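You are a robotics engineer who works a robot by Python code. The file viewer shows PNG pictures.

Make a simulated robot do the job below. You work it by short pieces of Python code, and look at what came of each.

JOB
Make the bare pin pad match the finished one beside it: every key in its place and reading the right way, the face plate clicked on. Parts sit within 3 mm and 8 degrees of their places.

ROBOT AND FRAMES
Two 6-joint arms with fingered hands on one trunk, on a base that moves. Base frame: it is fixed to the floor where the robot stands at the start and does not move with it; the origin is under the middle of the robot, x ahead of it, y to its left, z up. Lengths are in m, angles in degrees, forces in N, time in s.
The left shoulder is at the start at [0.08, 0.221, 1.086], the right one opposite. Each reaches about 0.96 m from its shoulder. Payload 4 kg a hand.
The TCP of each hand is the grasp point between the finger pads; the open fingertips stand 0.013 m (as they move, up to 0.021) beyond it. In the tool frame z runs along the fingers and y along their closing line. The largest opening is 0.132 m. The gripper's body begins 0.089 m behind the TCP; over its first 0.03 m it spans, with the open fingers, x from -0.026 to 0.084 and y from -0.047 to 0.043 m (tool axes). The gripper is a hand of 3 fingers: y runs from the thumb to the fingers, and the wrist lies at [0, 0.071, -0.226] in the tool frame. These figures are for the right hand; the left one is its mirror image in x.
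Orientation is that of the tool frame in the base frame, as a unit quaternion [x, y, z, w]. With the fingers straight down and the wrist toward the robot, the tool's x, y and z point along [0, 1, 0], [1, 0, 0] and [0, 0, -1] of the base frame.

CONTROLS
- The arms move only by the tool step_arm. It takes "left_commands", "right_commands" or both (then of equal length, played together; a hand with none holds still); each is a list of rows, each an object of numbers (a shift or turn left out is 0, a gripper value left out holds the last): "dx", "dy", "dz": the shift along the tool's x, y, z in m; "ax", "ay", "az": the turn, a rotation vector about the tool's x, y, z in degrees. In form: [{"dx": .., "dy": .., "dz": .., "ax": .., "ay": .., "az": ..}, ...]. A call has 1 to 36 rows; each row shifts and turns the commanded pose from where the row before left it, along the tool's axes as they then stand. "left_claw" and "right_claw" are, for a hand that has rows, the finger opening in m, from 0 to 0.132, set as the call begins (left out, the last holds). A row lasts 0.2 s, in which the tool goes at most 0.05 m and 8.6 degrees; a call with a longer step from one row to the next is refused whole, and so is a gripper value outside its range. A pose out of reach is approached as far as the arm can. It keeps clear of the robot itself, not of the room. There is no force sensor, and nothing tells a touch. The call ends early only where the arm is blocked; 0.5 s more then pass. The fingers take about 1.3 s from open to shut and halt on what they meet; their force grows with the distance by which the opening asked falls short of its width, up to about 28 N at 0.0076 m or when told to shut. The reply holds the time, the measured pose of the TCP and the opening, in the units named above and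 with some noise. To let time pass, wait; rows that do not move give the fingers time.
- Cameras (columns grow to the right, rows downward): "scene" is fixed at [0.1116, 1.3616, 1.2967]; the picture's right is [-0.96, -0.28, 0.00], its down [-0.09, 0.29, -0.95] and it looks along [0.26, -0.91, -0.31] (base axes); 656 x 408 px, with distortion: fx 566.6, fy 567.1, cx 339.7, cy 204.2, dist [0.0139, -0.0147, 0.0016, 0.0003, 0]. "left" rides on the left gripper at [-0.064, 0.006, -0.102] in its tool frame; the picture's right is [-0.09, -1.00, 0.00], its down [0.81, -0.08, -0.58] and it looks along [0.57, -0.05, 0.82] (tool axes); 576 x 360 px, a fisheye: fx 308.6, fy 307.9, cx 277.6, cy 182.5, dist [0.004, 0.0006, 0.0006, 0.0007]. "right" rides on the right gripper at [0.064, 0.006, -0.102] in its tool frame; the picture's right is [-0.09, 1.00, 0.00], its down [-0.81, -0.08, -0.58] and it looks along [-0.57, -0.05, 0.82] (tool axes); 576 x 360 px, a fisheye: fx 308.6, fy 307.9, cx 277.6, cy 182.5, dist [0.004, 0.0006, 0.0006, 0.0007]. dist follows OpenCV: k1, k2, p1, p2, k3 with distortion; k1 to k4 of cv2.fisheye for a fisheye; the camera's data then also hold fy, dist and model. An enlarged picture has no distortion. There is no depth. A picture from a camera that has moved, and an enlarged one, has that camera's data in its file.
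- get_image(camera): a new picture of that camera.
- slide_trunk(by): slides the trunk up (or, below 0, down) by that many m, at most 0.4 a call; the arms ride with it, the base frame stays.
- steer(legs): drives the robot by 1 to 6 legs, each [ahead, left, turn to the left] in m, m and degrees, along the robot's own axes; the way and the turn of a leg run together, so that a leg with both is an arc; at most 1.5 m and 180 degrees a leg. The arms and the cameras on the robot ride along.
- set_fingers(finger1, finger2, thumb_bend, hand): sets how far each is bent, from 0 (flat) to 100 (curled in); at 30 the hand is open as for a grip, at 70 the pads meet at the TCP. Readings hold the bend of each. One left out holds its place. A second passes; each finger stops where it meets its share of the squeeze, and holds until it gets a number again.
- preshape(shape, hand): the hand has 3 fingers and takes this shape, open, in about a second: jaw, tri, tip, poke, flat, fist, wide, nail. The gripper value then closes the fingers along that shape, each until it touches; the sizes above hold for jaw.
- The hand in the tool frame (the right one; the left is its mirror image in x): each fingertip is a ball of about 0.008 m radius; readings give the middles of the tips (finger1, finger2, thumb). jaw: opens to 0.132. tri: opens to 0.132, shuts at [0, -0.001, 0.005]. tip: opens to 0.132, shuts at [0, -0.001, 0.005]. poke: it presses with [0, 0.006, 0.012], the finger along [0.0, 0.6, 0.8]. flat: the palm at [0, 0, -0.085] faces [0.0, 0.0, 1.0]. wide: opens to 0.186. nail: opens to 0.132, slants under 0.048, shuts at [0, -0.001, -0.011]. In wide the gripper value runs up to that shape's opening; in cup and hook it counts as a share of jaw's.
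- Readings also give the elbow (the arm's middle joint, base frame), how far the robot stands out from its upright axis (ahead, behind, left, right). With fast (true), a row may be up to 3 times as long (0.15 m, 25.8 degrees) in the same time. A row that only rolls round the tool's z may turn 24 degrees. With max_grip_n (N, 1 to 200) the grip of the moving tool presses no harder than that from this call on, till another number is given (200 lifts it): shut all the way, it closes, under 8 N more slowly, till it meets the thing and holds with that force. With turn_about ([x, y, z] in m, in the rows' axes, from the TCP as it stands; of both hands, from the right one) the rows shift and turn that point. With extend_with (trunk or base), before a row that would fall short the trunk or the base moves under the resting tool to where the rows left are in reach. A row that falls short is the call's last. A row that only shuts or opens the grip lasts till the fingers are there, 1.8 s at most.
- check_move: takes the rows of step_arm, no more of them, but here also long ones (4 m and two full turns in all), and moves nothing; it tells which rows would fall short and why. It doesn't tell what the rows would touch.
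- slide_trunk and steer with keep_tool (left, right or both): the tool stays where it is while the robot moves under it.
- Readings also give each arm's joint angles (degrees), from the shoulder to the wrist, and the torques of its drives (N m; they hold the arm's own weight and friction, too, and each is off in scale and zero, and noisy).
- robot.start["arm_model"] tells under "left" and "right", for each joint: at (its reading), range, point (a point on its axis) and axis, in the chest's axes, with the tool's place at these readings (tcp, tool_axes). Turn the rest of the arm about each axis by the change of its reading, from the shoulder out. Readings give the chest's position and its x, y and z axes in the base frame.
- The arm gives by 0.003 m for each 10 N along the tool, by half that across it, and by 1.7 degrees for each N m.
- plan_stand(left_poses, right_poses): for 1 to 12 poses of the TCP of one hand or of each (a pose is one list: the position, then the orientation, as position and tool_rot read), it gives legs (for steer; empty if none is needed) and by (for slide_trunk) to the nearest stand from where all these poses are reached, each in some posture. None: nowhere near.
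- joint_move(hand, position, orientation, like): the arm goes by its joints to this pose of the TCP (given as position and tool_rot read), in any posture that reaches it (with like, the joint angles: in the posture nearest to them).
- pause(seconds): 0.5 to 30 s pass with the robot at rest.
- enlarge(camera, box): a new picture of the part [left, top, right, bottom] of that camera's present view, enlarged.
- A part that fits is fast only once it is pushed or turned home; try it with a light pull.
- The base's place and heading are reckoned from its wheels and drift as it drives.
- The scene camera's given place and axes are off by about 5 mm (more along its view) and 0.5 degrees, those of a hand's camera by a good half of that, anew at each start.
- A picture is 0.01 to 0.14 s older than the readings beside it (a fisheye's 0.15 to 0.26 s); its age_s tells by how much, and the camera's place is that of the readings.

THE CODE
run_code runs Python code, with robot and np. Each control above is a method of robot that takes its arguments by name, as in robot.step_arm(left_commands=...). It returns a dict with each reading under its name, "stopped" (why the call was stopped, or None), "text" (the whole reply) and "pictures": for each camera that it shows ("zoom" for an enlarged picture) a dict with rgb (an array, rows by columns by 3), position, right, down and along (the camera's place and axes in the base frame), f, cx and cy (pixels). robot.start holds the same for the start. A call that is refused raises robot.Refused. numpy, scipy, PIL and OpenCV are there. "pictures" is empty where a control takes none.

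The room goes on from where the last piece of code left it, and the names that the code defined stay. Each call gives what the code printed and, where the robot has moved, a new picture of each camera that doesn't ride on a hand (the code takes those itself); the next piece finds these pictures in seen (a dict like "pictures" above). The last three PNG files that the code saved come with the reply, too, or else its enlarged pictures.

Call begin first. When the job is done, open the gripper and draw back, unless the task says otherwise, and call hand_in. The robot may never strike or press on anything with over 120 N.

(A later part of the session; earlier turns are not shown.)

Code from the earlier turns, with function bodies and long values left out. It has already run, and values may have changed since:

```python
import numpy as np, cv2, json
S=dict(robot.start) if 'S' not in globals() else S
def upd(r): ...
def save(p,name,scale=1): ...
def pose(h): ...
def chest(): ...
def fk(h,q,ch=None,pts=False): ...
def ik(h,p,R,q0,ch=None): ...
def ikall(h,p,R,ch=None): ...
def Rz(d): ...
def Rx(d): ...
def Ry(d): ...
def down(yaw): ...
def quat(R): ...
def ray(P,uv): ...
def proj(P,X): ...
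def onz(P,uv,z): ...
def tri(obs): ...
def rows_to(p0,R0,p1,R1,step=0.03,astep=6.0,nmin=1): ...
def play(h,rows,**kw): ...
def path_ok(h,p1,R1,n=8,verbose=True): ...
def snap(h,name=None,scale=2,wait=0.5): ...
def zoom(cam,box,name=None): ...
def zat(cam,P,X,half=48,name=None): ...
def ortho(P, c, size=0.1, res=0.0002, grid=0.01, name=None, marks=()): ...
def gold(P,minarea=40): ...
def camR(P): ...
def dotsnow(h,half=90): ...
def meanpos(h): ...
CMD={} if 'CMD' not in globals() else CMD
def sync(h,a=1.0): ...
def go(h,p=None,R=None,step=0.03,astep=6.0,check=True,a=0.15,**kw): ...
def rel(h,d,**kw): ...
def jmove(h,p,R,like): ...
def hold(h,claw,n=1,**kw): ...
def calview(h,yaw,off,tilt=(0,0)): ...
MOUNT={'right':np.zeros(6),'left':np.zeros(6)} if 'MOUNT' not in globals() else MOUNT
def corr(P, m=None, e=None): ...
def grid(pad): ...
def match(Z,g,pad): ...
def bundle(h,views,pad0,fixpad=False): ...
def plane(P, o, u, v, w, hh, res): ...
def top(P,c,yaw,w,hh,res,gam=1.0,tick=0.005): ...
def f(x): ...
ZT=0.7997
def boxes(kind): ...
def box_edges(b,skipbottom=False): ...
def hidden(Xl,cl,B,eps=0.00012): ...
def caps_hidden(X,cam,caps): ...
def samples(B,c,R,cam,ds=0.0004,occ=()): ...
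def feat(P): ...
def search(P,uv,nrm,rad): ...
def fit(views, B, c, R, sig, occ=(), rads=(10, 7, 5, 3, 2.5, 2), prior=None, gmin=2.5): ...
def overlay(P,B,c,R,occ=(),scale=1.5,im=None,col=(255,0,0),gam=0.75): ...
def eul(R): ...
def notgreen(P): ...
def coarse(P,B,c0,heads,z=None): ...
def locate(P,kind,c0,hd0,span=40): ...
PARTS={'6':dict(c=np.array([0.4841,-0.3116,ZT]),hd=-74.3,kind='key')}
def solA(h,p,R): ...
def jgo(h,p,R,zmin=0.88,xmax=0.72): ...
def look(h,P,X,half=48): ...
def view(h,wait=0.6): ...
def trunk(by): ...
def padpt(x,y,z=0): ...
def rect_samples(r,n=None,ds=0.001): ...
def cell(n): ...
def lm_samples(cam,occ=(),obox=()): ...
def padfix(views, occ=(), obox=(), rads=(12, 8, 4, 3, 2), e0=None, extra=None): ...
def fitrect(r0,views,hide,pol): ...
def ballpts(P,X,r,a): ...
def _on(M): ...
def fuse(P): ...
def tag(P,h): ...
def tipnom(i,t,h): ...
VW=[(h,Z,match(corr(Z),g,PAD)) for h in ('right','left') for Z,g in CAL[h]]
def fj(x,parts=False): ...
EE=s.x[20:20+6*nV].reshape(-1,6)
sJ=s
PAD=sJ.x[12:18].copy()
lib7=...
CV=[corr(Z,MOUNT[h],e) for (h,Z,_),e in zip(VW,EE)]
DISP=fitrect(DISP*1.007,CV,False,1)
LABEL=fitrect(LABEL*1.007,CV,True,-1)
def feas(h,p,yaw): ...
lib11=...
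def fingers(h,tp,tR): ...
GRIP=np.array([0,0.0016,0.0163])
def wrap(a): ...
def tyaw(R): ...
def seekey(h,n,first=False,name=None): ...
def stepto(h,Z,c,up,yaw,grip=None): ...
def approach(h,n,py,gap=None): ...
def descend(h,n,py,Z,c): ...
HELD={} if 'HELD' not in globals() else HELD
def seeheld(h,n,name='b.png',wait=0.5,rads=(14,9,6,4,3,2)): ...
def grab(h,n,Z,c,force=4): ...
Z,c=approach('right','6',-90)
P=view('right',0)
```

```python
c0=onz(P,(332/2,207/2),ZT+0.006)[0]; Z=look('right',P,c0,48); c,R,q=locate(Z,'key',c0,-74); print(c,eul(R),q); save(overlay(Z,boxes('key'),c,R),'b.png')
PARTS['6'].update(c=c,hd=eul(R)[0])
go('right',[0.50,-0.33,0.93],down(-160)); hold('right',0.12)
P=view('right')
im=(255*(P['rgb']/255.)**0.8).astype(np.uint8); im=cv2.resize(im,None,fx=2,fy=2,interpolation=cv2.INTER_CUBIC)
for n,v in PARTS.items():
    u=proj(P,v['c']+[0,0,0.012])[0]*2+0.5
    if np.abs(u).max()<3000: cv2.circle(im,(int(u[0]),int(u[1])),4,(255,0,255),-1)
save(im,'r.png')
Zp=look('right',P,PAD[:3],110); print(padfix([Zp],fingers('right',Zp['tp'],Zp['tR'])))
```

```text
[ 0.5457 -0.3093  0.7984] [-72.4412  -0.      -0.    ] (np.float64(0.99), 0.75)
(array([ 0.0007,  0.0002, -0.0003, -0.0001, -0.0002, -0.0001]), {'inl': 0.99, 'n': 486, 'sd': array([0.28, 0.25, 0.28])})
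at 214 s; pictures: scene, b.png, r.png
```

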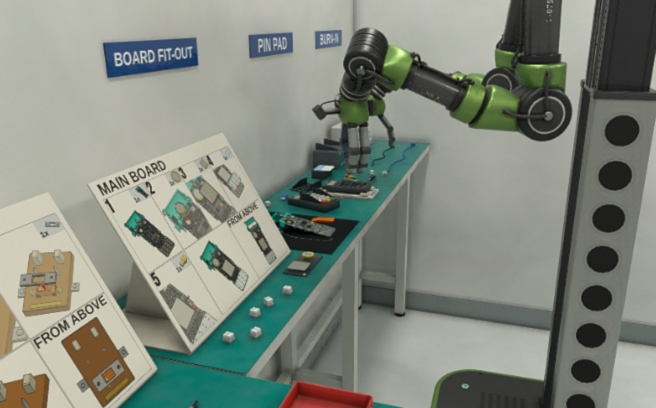

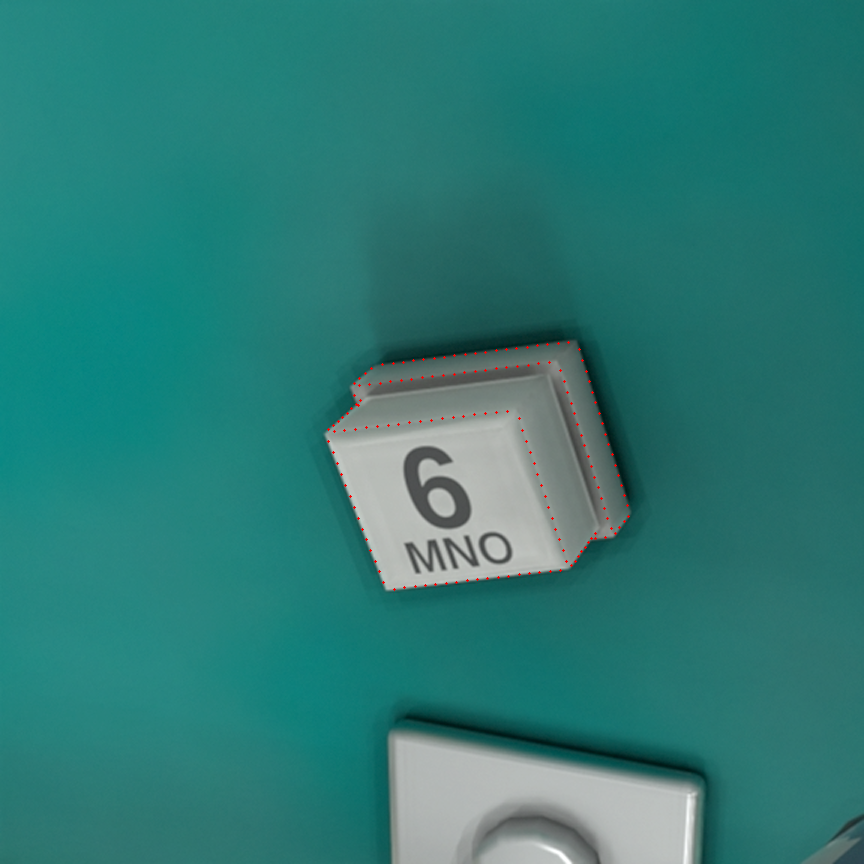

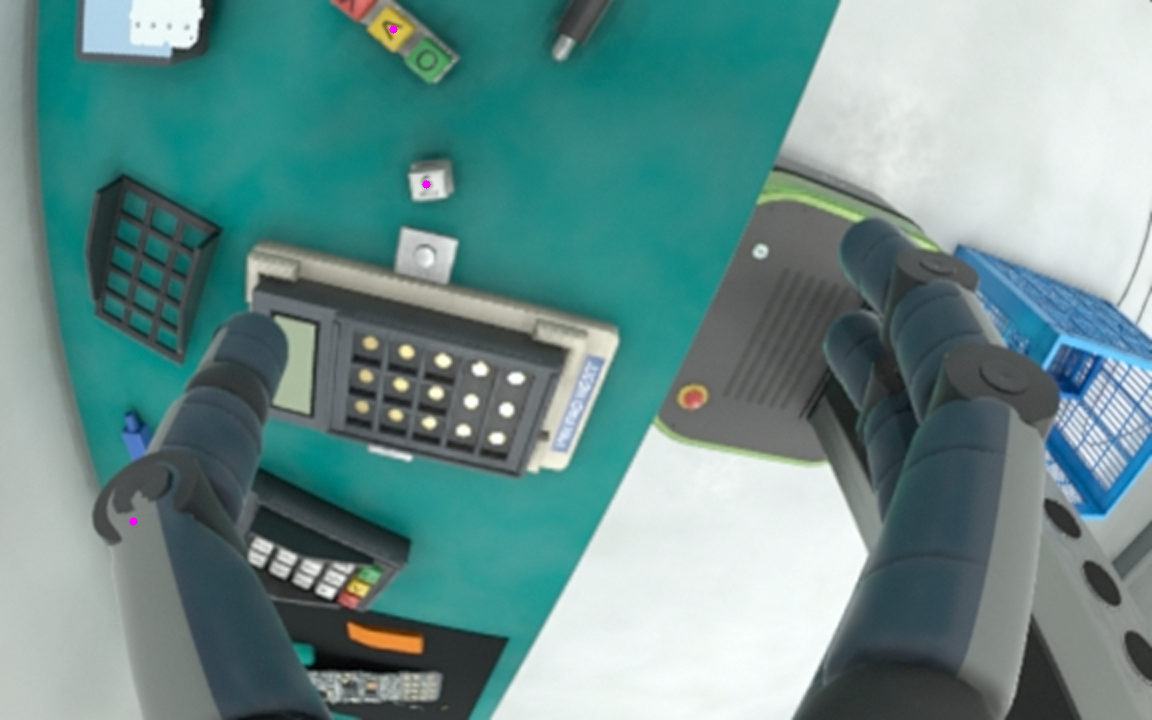

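```python
go('right',[0.545,-0.31,0.89],down(-162),right_claw=0.026)
Z,c=approach('right','6',-90)
```

```text
6 at [ 0.5448 -0.309   0.7985] hd -72.1 in tool [-0.6   4.85 51.93] rel yaw -90.4 inl 0.94 279
  6 at [ 0.5445 -0.3091  0.7991] hd -72.1 in tool [ 0.81  0.53 32.18] rel yaw -90.0 inl 0.95 279
at 218 s; pictures: scene, a.png
```

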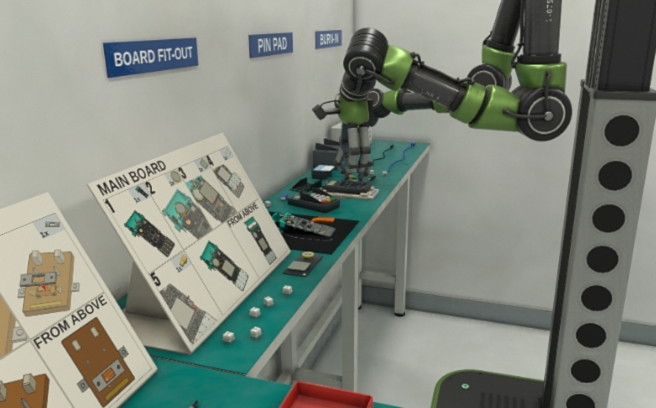

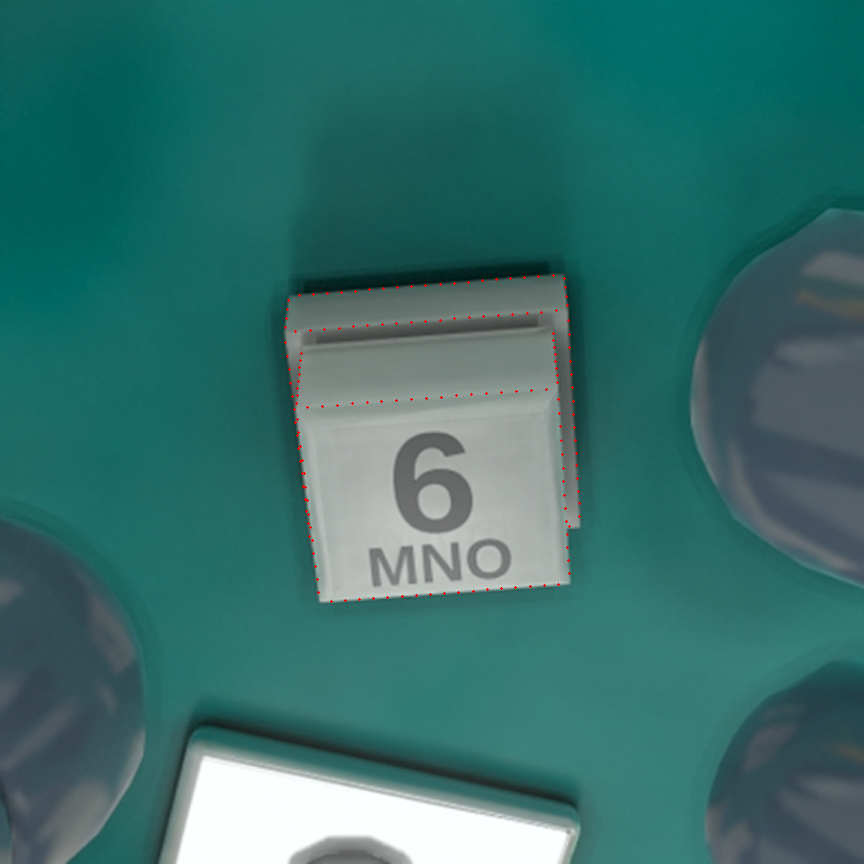

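```python
Z,c=descend('right','6',-90,Z,c)
grab('right','6',Z,c,4)
_=seeheld('right','6','b.png')
```

```text
6 at [ 0.5443 -0.3093  0.7991] hd -72.1 in tool [ 0.01  1.58 19.88] rel yaw -89.9 inl 0.93 279
  6 at [ 0.5448 -0.309   0.7989] hd -72.1 in tool [-1.2   1.46 16.23] rel yaw -89.9 inl 0.89 279
  6 at [ 0.5451 -0.3091  0.7999] hd -72.1 in tool [ 0.01  1.04 16.5 ] rel yaw -89.9 inl 0.87 279
  gap 0.0019 [ 0.0119  0.0077 -0.0106]
  held 6 [-1.13  0.96 17.04] hd,pitch,roll [-66.8  -0.7   7.3] inl 0.73 97 sd [0.11 0.26 0.62 0.9  0.64 0.53] gap 0.0019
at 225 s; pictures: scene, a.png, b.png
```

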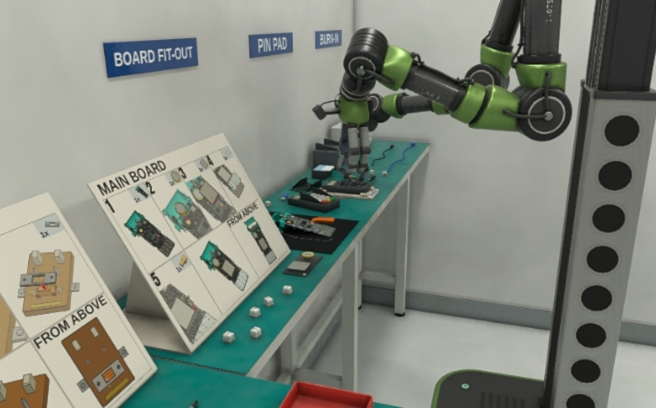

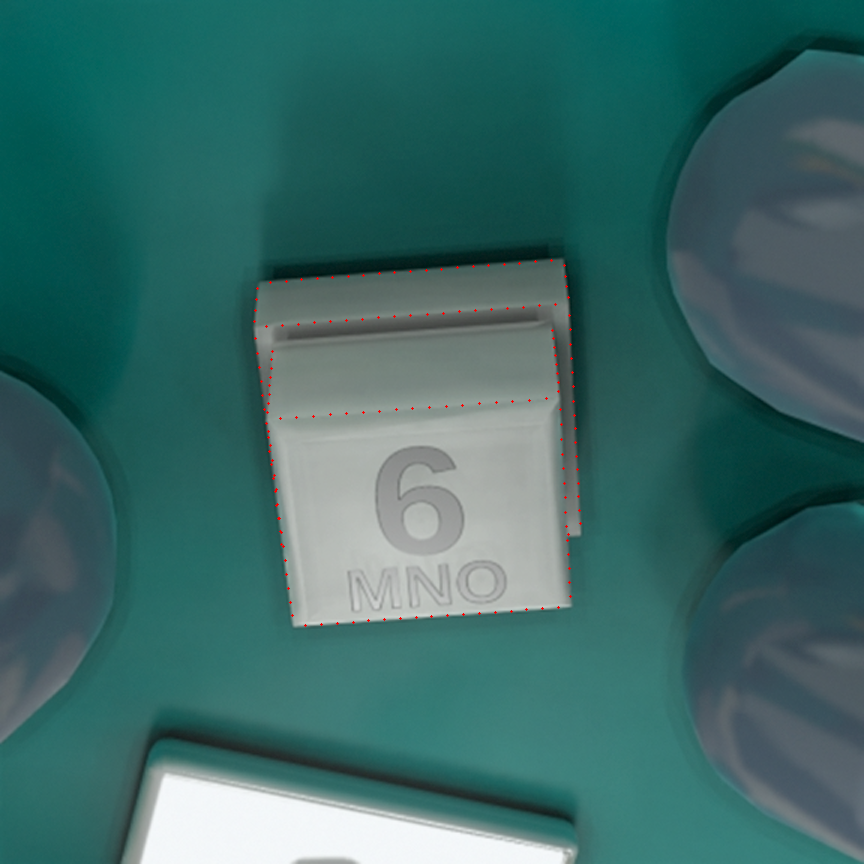

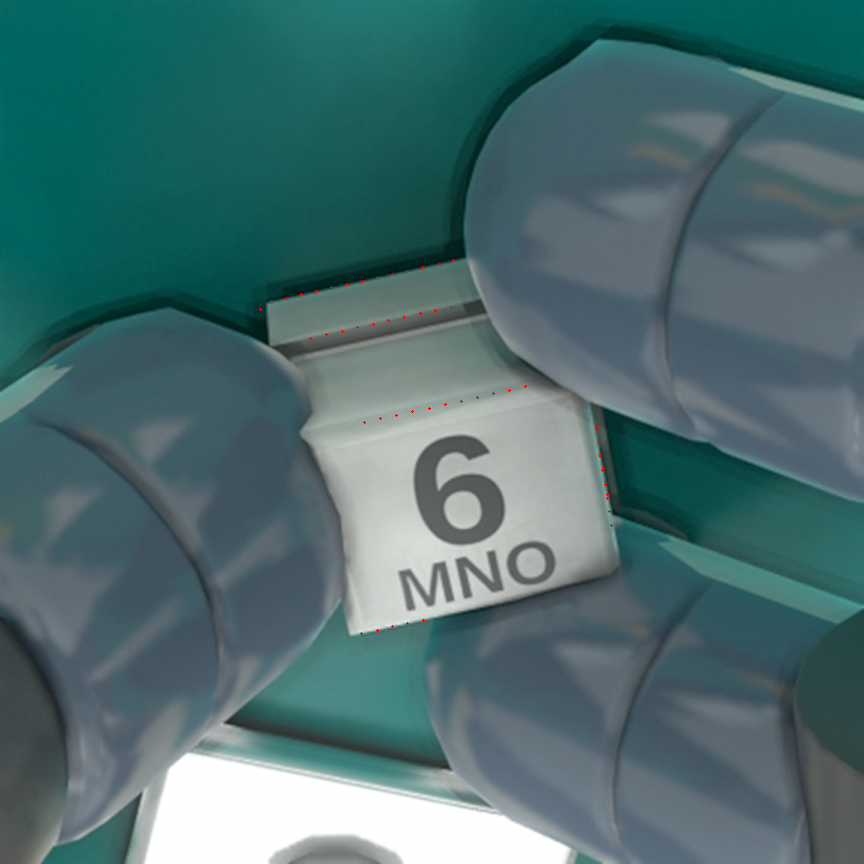

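```python
hold('right',0.024); upd(robot.pause(seconds=0.5))
Z,c,loc,q=seekey('right','6',True,'c.png')
Z,c=descend('right','6',-90,Z,c)
def grab(h,n,Z,c,gap,force=6):
    HELD[h]=(Z['tR'].T@(c-Z['tp']),Z['tR'].T@Rz(PARTS[n]['hd']))
    hold(h,gap,max_grip_n=force); g0=1
    for i in range(8):
        upd(robot.pause(seconds=0.5)); g=S[h+'_finger_gap']
        if abs(g-g0)<0.0003: break
        g0=g
    print('  gap',S[h+'_finger_gap'],np.array(S[h+'_fingertips'])[:,1])
grab('right','6',Z,c,0.008)
_=seeheld('right','6','b.png')
```

```text
6 at [ 0.544  -0.3073  0.7983] hd -67.0 in tool [-2.14  1.61 18.16] rel yaw -95.0 inl 0.19 236
  6 at [ 0.5429 -0.3077  0.7983] hd -62.2 in tool [-1.18  2.87 19.19] rel yaw -95.0 inl 0.3 235
Traceback (most recent call last):
  File "code45", line 4, in <module>
    Z,c=descend('right','6',-90,Z,c)
        ~~~~~~~^^^^^^^^^^^^^^^^^^^^^
AssertionError
at 229 s; pictures: scene, c.png
```

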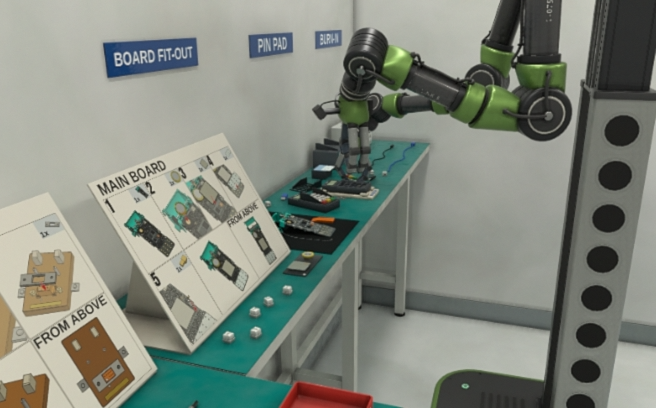

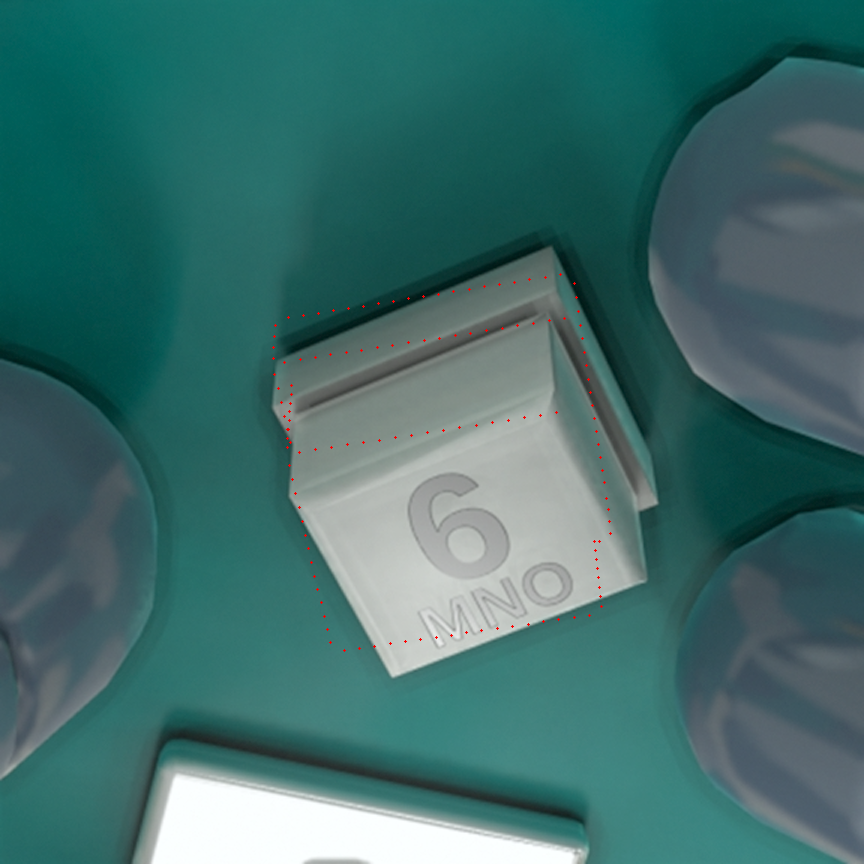

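```python
lib12=r'''
def score(Z,B,c,R,occ):
    XS,TS,WS=samples(B,c,R,np.array(Z['position']),ds=0.0008,occ=occ)
    if len(XS)<10: return 0
    uv=proj(Z,c+XS@R.T); t=proj(Z,c+(XS+TS*1e-4)@R.T)-uv; t/=np.linalg.norm(t,axis=1)[:,None]+1e-12
    d,g=search(Z,uv,np.c_[-t[:,1],t[:,0]],6); return float((WS*np.clip(g/10,0,1)*np.exp(-0.5*(d/4)**2)).sum()/WS.sum())
def seekey(h,n,first=False,name=None,span=30,rng=0.003):
    v=PARTS[n]; B=boxes(v['kind']); P=view(h,0.5); half=48 if v['kind']=='key' else 84
    Z=look(h,P,v['c']+[0,0,0.007],half); occ=fingers(h,Z['tp'],Z['tR']); sg=np.array([.01,.01,0.0005,1e-3,1e-3,20])
    pr=(np.r_[v['c'][:2],ZT],Rz(v['hd']))
    c,R,q=fit([Z],B,v['c'],Rz(v['hd']),sg,occ=occ,rads=(24,16,10,6,4,3,2) if first else (14,9,6,4,3,2),prior=pr)
    if q['inl']<0.6:
        g=np.arange(-rng,rng+1e-5,0.001)
        C=[(score(Z,B,v['c']+[a,b,0],Rz(v['hd']+d),occ),a,b,d) for a in g for b in g for d in np.arange(-span,span+1,5)]
        for s_,a,b,d in sorted(C,reverse=True)[:5]:
            c2,R2,q2=fit([Z],B,v['c']+[a,b,0],Rz(v['hd']+d),sg,occ=occ,rads=(12,9,6,4,3,2),prior=pr)
            if q2['inl']>q['inl']: c,R,q=c2,R2,q2
    loc=Z['tR'].T@(c-Z['tp'])
    if q['inl']>0.45: v['c']=np.r_[c[:2],ZT]; v['hd']=eul(R)[0]
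    if name: save(overlay(Z,B,c,R,occ),name)
    print(' ',n,'at',c,'hd %.1f'%eul(R)[0],'in tool',np.round(loc*1e3,2),'rel yaw %.1f'%wrap(tyaw(Z['tR'])-eul(R)[0]),'inl',q['inl'],q['n'])
    return Z,c,loc,q
def grab(h,n,Z,c,gap,force=6):
    HELD[h]=(Z['tR'].T@(c-Z['tp']),Z['tR'].T@Rz(PARTS[n]['hd']))
    hold(h,gap,max_grip_n=force); g0=1
    for i in range(8):
        upd(robot.pause(seconds=0.5)); g=S[h+'_finger_gap']
        if abs(g-g0)<0.0003: break
        g0=g
    print('  gap',S[h+'_finger_gap'],np.array(S[h+'_fingertips'])[:,1])
'''
open('lib12.py','w').write(lib12); exec(lib12)
Z,c,loc,q=seekey('right','6',True,'c.png')
Z,c=descend('right','6',-90,Z,c)
grab('right','6',Z,c,0.008)
_=seeheld('right','6','b.png')
```

```text
6 at [ 0.5427 -0.3093  0.7993] hd -52.1 in tool [ 0.31  3.66 18.21] rel yaw -105.0 inl 0.92 233
  6 at [ 0.5426 -0.3095  0.7997] hd -52.1 in tool [ 0.32  1.28 19.86] rel yaw -90.2 inl 0.9 279
  6 at [ 0.5423 -0.3084  0.7996] hd -52.2 in tool [ 0.07  0.84 15.48] rel yaw -90.2 inl 0.87 279
  6 at [ 0.5422 -0.3084  0.7988] hd -52.3 in tool [-0.24  0.64 15.66] rel yaw -89.7 inl 0.88 279
  6 at [ 0.5427 -0.309   0.799 ] hd -52.2 in tool [ 0.73  3.12 16.94] rel yaw -90.2 inl 0.81 279
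  6 at [ 0.5428 -0.308   0.7992] hd -52.1 in tool [-0.03  1.45 16.19] rel yaw -89.8 inl 0.9 279
  gap 0.0087 [ 0.0115  0.0086 -0.0133]
  held 6 [-0.84  1.4  16.78] hd,pitch,roll [-45.2  -0.9  -0.5] inl 0.78 116 sd [0.12 0.17 0.45 0.85 0.52 0.42] gap 0.0081
at 240 s; pictures: scene, c.png, a.png, b.png
```

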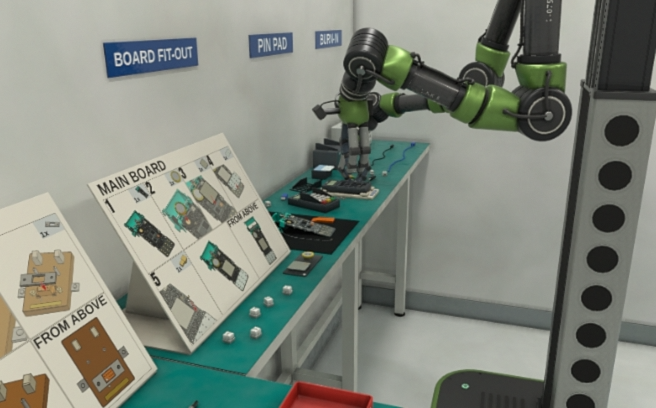

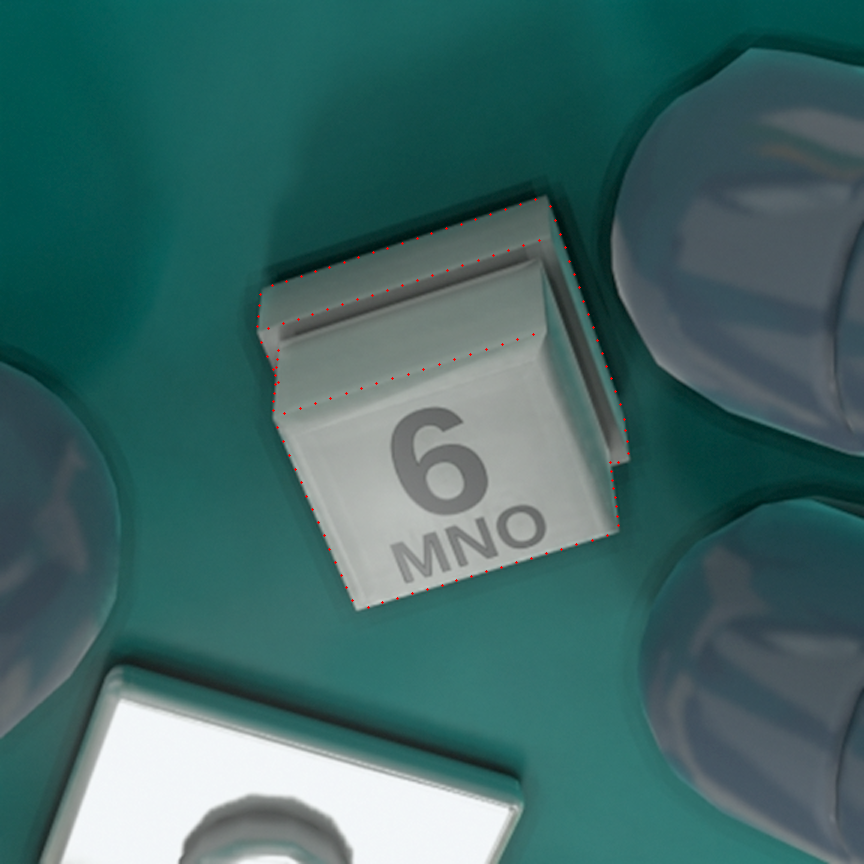

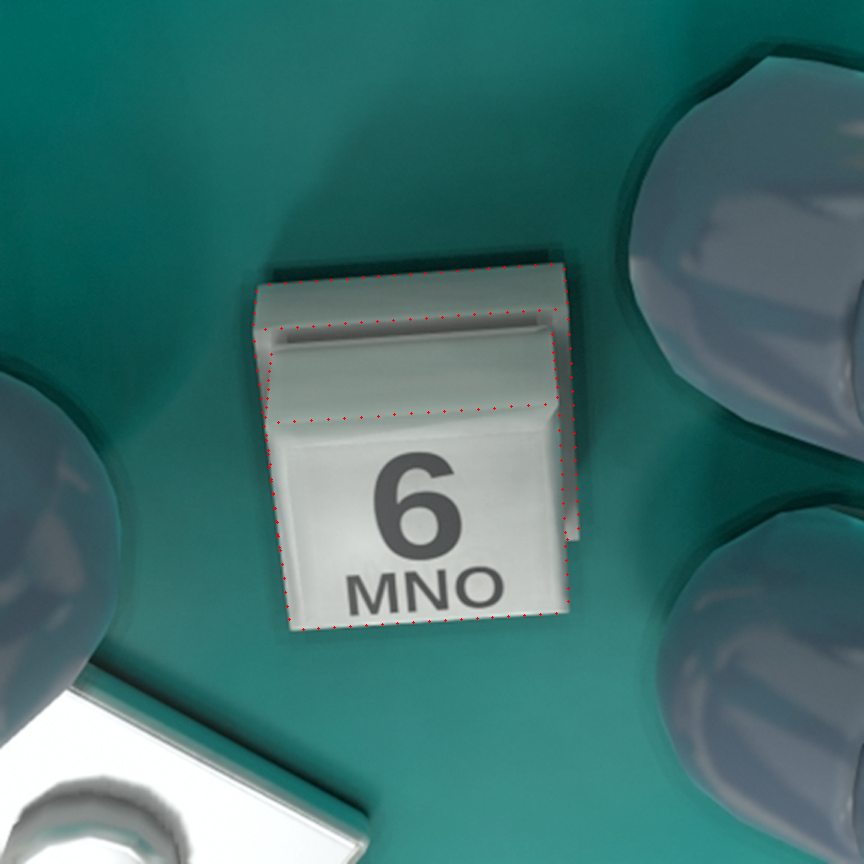

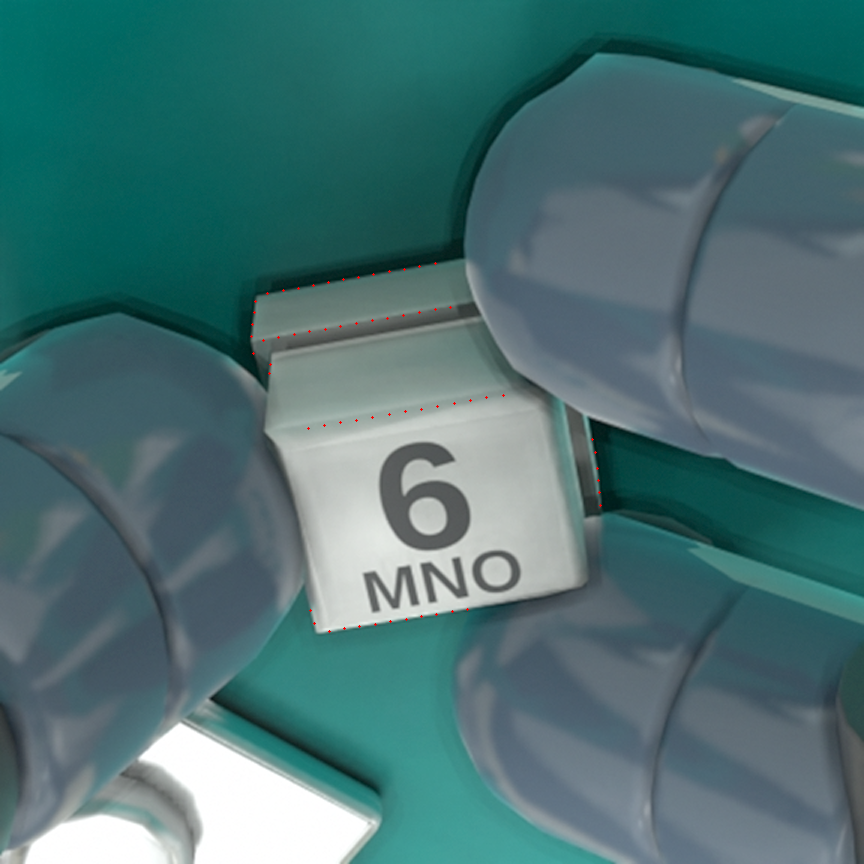

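```python
print(S['right_bend'])
def sf(h,f1,f2,th):
    r=upd(robot.set_fingers(finger1=float(f1),finger2=float(f2),thumb_bend=float(th),hand=h)); print('  sf',f1,f2,th,'->',S[h+'_bend'],np.round(np.array(S[h+'_fingertips'])[:,1:]*1e3,1).tolist(),S[h+'_finger_gap'],r['stopped'])
PARTS['6']['hd']=-45.2
sf('right',64,64,64)
Z,c,loc,q=seekey('right','6',True,'c.png')
Z,c=descend('right','6',-90,Z,c)
HELD['right']=(Z['tR'].T@(c-Z['tp']),Z['tR'].T@Rz(PARTS['6']['hd']))
ims=[]
for b in (66,66.5,67,67.5):
    sf('right',b,b,b); _,Zh,_,_,_=seeheld('right','6','b.png',wait=0); ims.append(Zh['rgb'][100:480,100:480])
save(np.hstack(ims),'a.png')
```

```text
[68.0, 69.0, 68.0]
  sf 64 64 64 -> [65.0, 65.0, 64.0] [[17.5, 4.9], [15.9, 5.0], [-19.3, 4.7]] 0.0232 None
  6 at [ 0.5422 -0.3072  0.7994] hd -35.3 in tool [-1.02  1.49 16.01] rel yaw -106.5 inl 0.97 232
  6 at [ 0.5412 -0.3071  0.7989] hd -35.3 in tool [ 0.41  1.72 21.72] rel yaw -90.1 inl 0.86 279
  6 at [ 0.5412 -0.3079  0.7993] hd -35.3 in tool [-1.09  1.05 15.37] rel yaw -90.1 inl 0.91 279
  6 at [ 0.5418 -0.3082  0.7991] hd -35.4 in tool [-0.1   0.51 15.83] rel yaw -90.1 inl 0.85 279
  6 at [ 0.5418 -0.3074  0.7993] hd -35.4 in tool [ 0.3   1.61 16.71] rel yaw -89.8 inl 0.87 279
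  sf 66 66 66 -> [66.0, 66.0, 64.0] [[14.1, 4.5], [15.1, 4.4], [-15.6, 3.1]] 0.0182 None
  held 6 [ 0.32  0.84 15.75] hd,pitch,roll [-32.1  -1.2  -0.3] inl 0.84 207 sd [0.12 0.09 0.34 0.51 0.53 0.25] gap 0.0182
  sf 66.5 66.5 66.5 -> [66.0, 66.0, 65.0] [[14.1, 4.5], [15.1, 4.4], [-15.1, 4.1]] 0.0174 None
  held 6 [-0.03  0.85 16.11] hd,pitch,roll [-32.1  -1.1  -0.2] inl 0.84 193 sd [0.12 0.1  0.35 0.55 0.54 0.27] gap 0.0174
  sf 67 67 67 -> [67.0, 67.0, 66.0] [[11.7, 4.7], [13.2, 5.2], [-15.5, 4.1]] 0.0143 None
  held 6 [-0.92  0.1  16.43] hd,pitch,roll [-30.6  -1.8   0.4] inl 0.83 166 sd [0.13 0.11 0.37 0.61 0.54 0.29] gap 0.0143
  sf 67.5 67.5 67.5 -> [67.0, 67.0, 66.0] [[12.7, 5.4], [13.2, 5.2], [-15.5, 4.1]] 0.0151 None
  held 6 [-1.06  0.62 16.48] hd,pitch,roll [-32.4  -2.3  -0.4] inl 0.87 178 sd [0.13 0.1  0.34 0.54 0.48 0.27] gap 0.0151
at 253 s; pictures: scene, c.png, b.png, a.png
```

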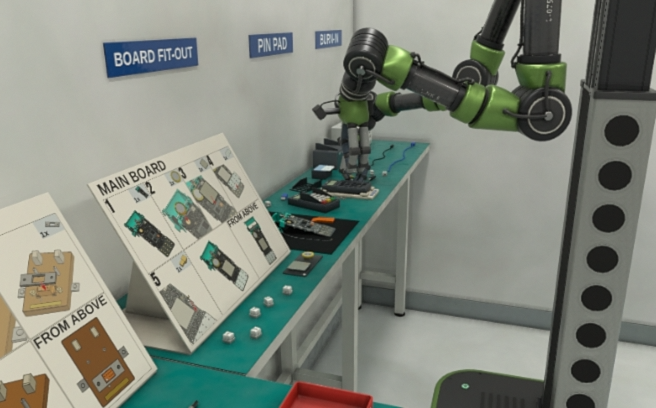

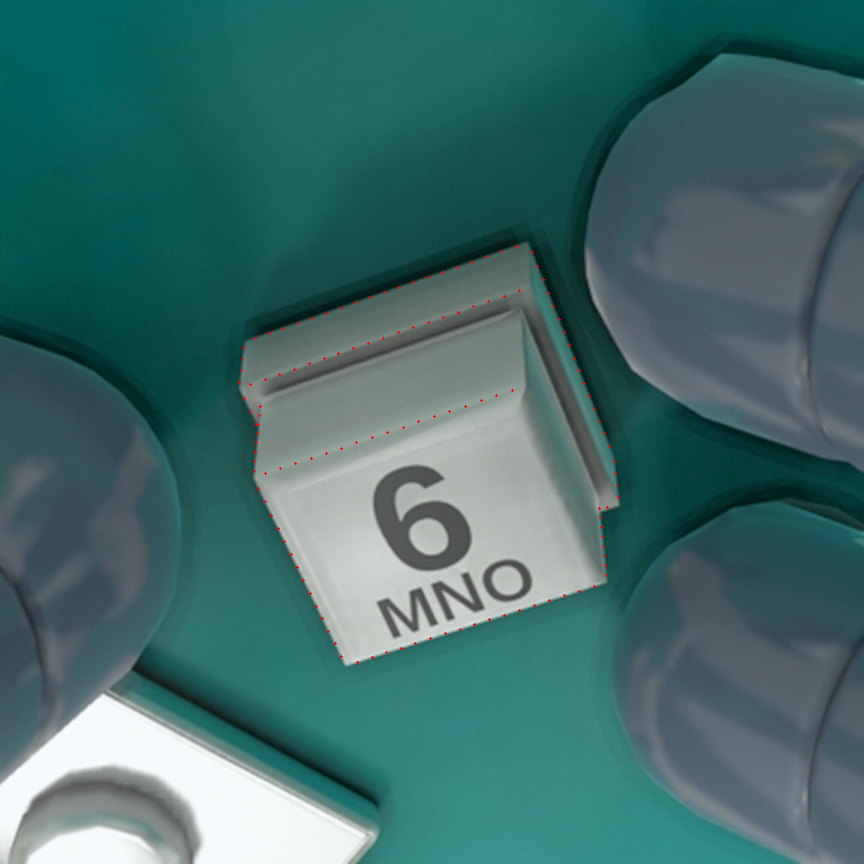

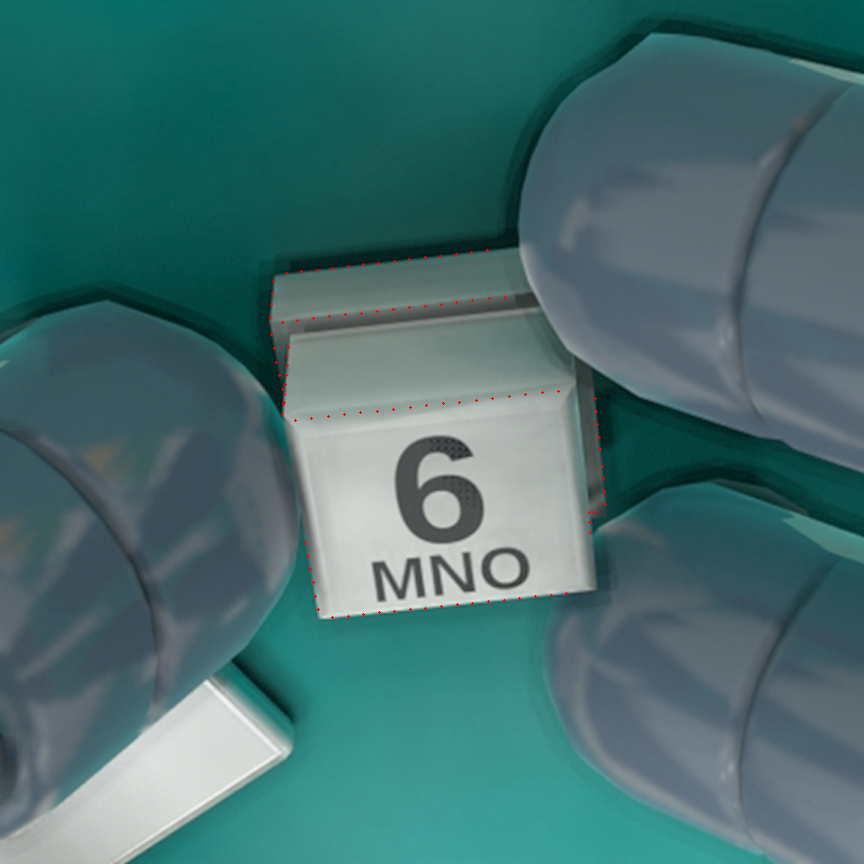

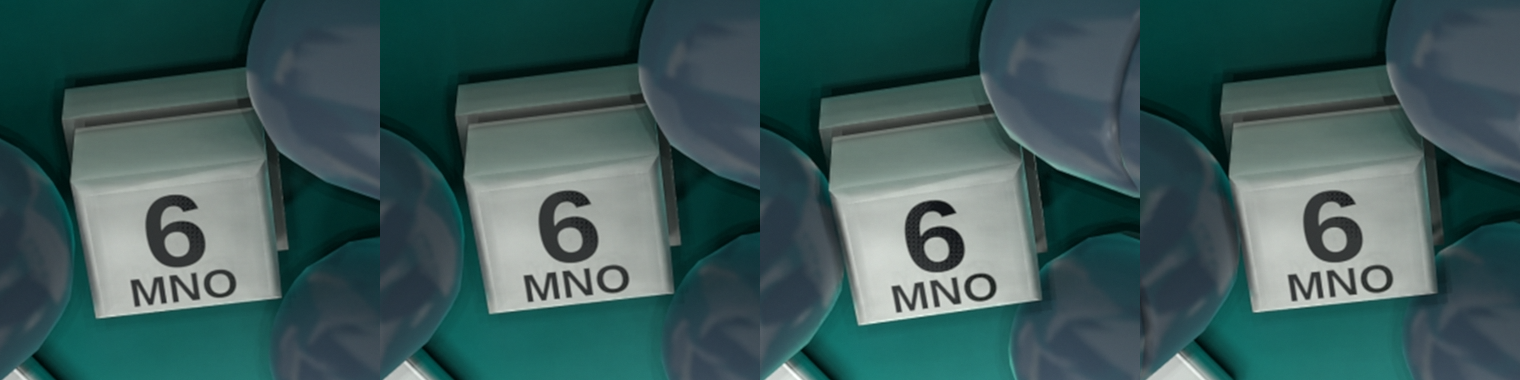

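```python
rel('right',[0,0,0.004],step=0.002)
P,Zh,c1,R1,q=seeheld('right','6','b.png'); print(c1)
PARTS['6'].update(c=np.r_[c1[:2],ZT],hd=eul(R1)[0]); l1=HELD['right'][0]
r=upd(robot.set_fingers(thumb_bend=63,hand='right')); print(S['right_bend'],S['right_fingertips'])
Z,c,loc,q=seekey('right','6',True,'c.png'); print('kick',(loc-l1)*1e3,PARTS['6']['hd']-eul(R1)[0])
```

```text
held 6 [-1.65  1.43 16.17] hd,pitch,roll [-32.    2.1  -3.3] inl 0.28 170 sd [0.36 0.26 0.91 0.9  0.92 0.61] gap 0.0151
[ 0.5417 -0.3047  0.8039]
[67.0, 67.0, 62.0] [[0.012, 0.0127, 0.0054], [-0.0126, 0.0132, 0.0052], [-0.0004, -0.0213, 0.0036]]
  6 at [ 0.542  -0.3043  0.7991] hd -34.0 in tool [-1.7   0.89 20.95] rel yaw -91.0 inl 0.56 212
kick [-0.0522 -0.5381  4.7869] -2.071299437459647
at 256 s; pictures: scene, b.png, c.png
```

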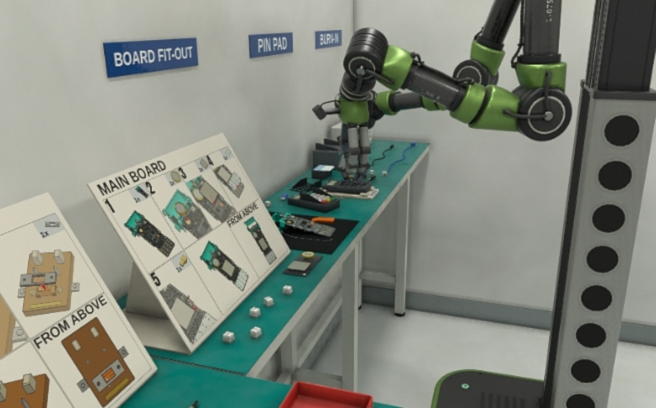

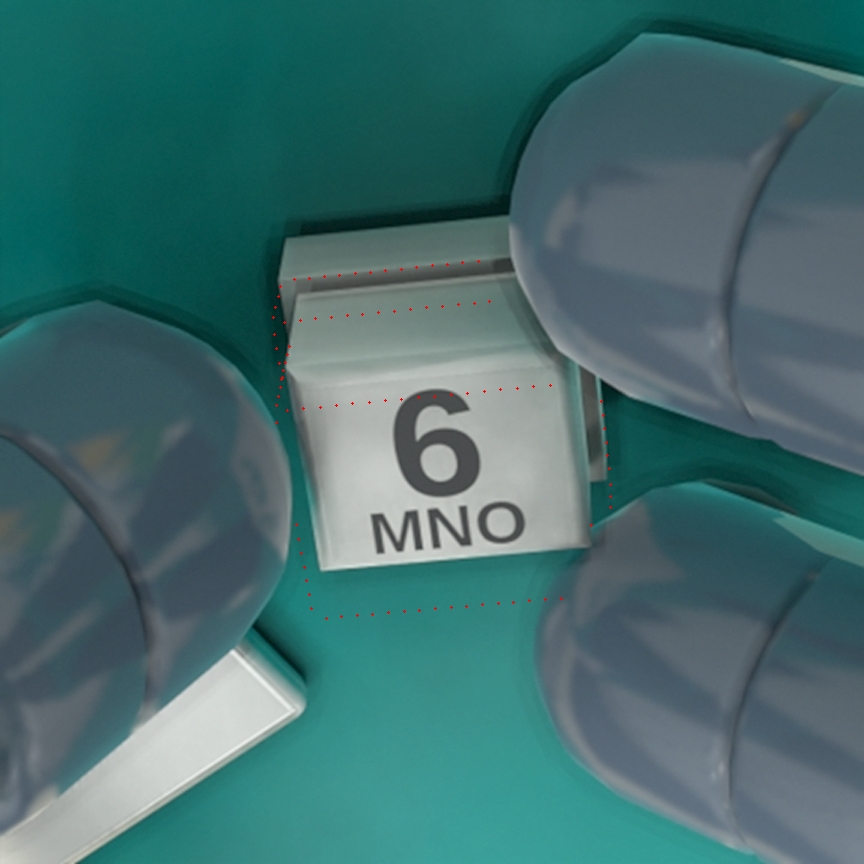

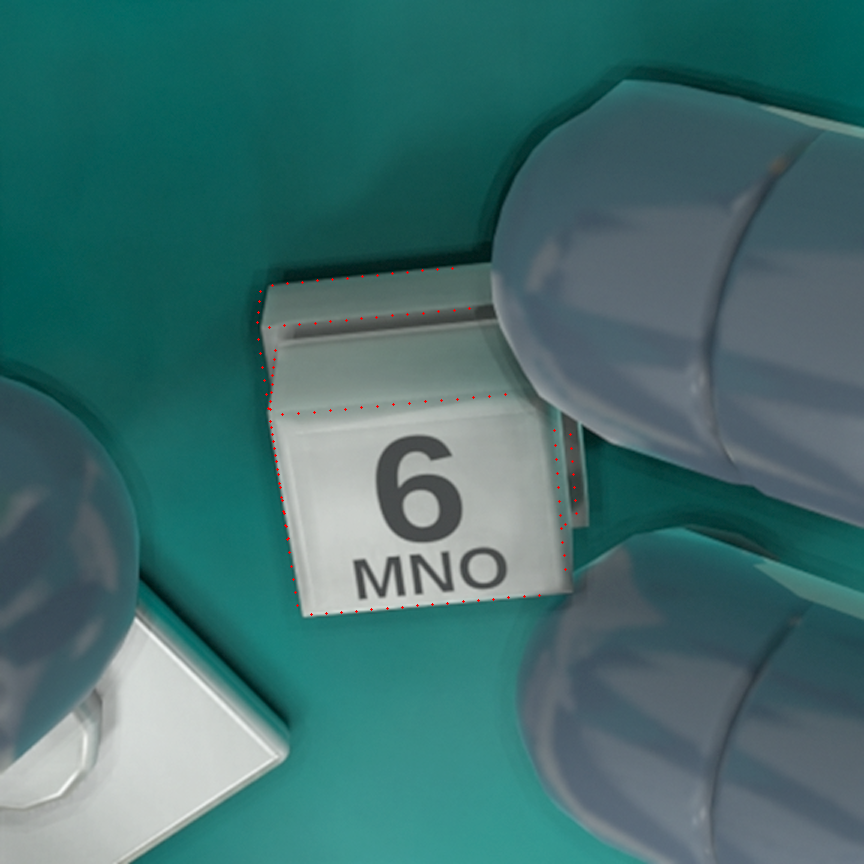

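```python
def sf(h,f1=None,f2=None,th=None):
    kw={k:float(v) for k,v in dict(finger1=f1,finger2=f2,thumb_bend=th).items() if v is not None}
    r=upd(robot.set_fingers(hand=h,**kw)); print('  sf',f1,f2,th,'->',S[h+'_bend'],np.round(np.array(S[h+'_fingertips'])[:,1]*1e3,1).tolist(),S[h+'_finger_gap'],r['stopped'] or '')
sf('right',64,64,63)
Z,c,loc,q=seekey('right','6',True,'c.png')
Z,c=descend('right','6',-90,Z,c)
HELD['right']=(Z['tR'].T@(c-Z['tp']),Z['tR'].T@Rz(PARTS['6']['hd']))
ims=[]
for b in ((65,65,65),(66,66,66),(66.7,66.7,66.7),(None,None,68),(None,None,69),(None,None,70)):
    sf('right',*b); _,Zh,_,_,_=seeheld('right','6','b.png',wait=0.5); ims.append(Zh['rgb'][100:480,100:480])
save(np.vstack([np.hstack(ims[:3]),np.hstack(ims[3:])]),'a.png')
```

```text
sf 64 64 63 -> [64.0, 64.0, 62.0] [17.8, 18.0, -21.3] 0.0251 
  6 at [ 0.5421 -0.3051  0.8001] hd -32.7 in tool [-1.16  1.52 20.04] rel yaw -92.4 inl 0.86 254
  6 at [ 0.5412 -0.3052  0.7995] hd -32.8 in tool [ 0.73  1.42 20.34] rel yaw -90.3 inl 0.86 279
  6 at [ 0.5417 -0.3047  0.7992] hd -32.7 in tool [-1.98  2.28 18.63] rel yaw -89.8 inl 0.88 274
  6 at [ 0.5412 -0.3051  0.799 ] hd -32.6 in tool [-1.44  2.62 17.74] rel yaw -89.8 inl 0.85 271
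  6 at [ 0.5414 -0.3046  0.7985] hd -32.7 in tool [-0.97  1.73 17.79] rel yaw -89.9 inl 0.82 279
  6 at [ 0.5414 -0.3049  0.7991] hd -32.7 in tool [-0.02  1.52 17.78] rel yaw -90.5 inl 0.89 279
  6 at [ 0.5416 -0.304   0.7989] hd -32.7 in tool [-0.31  2.34 17.22] rel yaw -89.8 inl 0.89 270
  6 at [ 0.5419 -0.3038  0.799 ] hd -32.6 in tool [-0.28  2.16 17.28] rel yaw -89.8 inl 0.82 271
  sf 65 65 65 -> [65.0, 65.0, 63.0] [15.9, 15.9, -18.7] 0.0213 
  held 6 [-0.21  2.38 17.52] hd,pitch,roll [-32.5  -1.1  -0.3] inl 0.81 239 sd [0.09 0.08 0.23 0.35 0.49 0.21] gap 0.0213
  sf 66 66 66 -> [66.0, 66.0, 63.0] [14.9, 14.2, -18.7] 0.0208 
  held 6 [-0.2   2.3  17.51] hd,pitch,roll [-32.6  -1.   -0.3] inl 0.82 227 sd [0.09 0.08 0.25 0.37 0.51 0.23] gap 0.0208
  sf 66.7 66.7 66.7 -> [66.0, 66.0, 63.0] [14.9, 14.2, -18.7] 0.0208 
  held 6 [-0.2   2.3  17.52] hd,pitch,roll [-32.6  -1.   -0.3] inl 0.81 227 sd [0.09 0.08 0.25 0.37 0.5  0.23] gap 0.0208
  sf None None 68 -> [66.0, 66.0, 63.0] [14.9, 14.2, -18.7] 0.0208 
  held 6 [-0.21  2.3  17.54] hd,pitch,roll [-32.5  -1.1  -0.3] inl 0.79 227 sd [0.09 0.08 0.25 0.37 0.51 0.23] gap 0.0208
  sf None None 69 -> [66.0, 66.0, 63.0] [14.9, 14.2, -18.7] 0.0208 
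  held 6 [-0.2   2.3  17.52] hd,pitch,roll [-32.5  -1.   -0.3] inl 0.8 227 sd [0.09 0.08 0.25 0.37 0.51 0.23] gap 0.0208
  sf None None 70 -> [66.0, 66.0, 63.0] [14.9, 14.2, -18.7] 0.0208 
  held 6 [-0.19  2.3  17.5 ] hd,pitch,roll [-32.6  -1.   -0.3] inl 0.81 227 sd [0.09 0.08 0.25 0.37 0.5  0.23] gap 0.0208
at 274 s; pictures: scene, c.png, b.png, a.png
```

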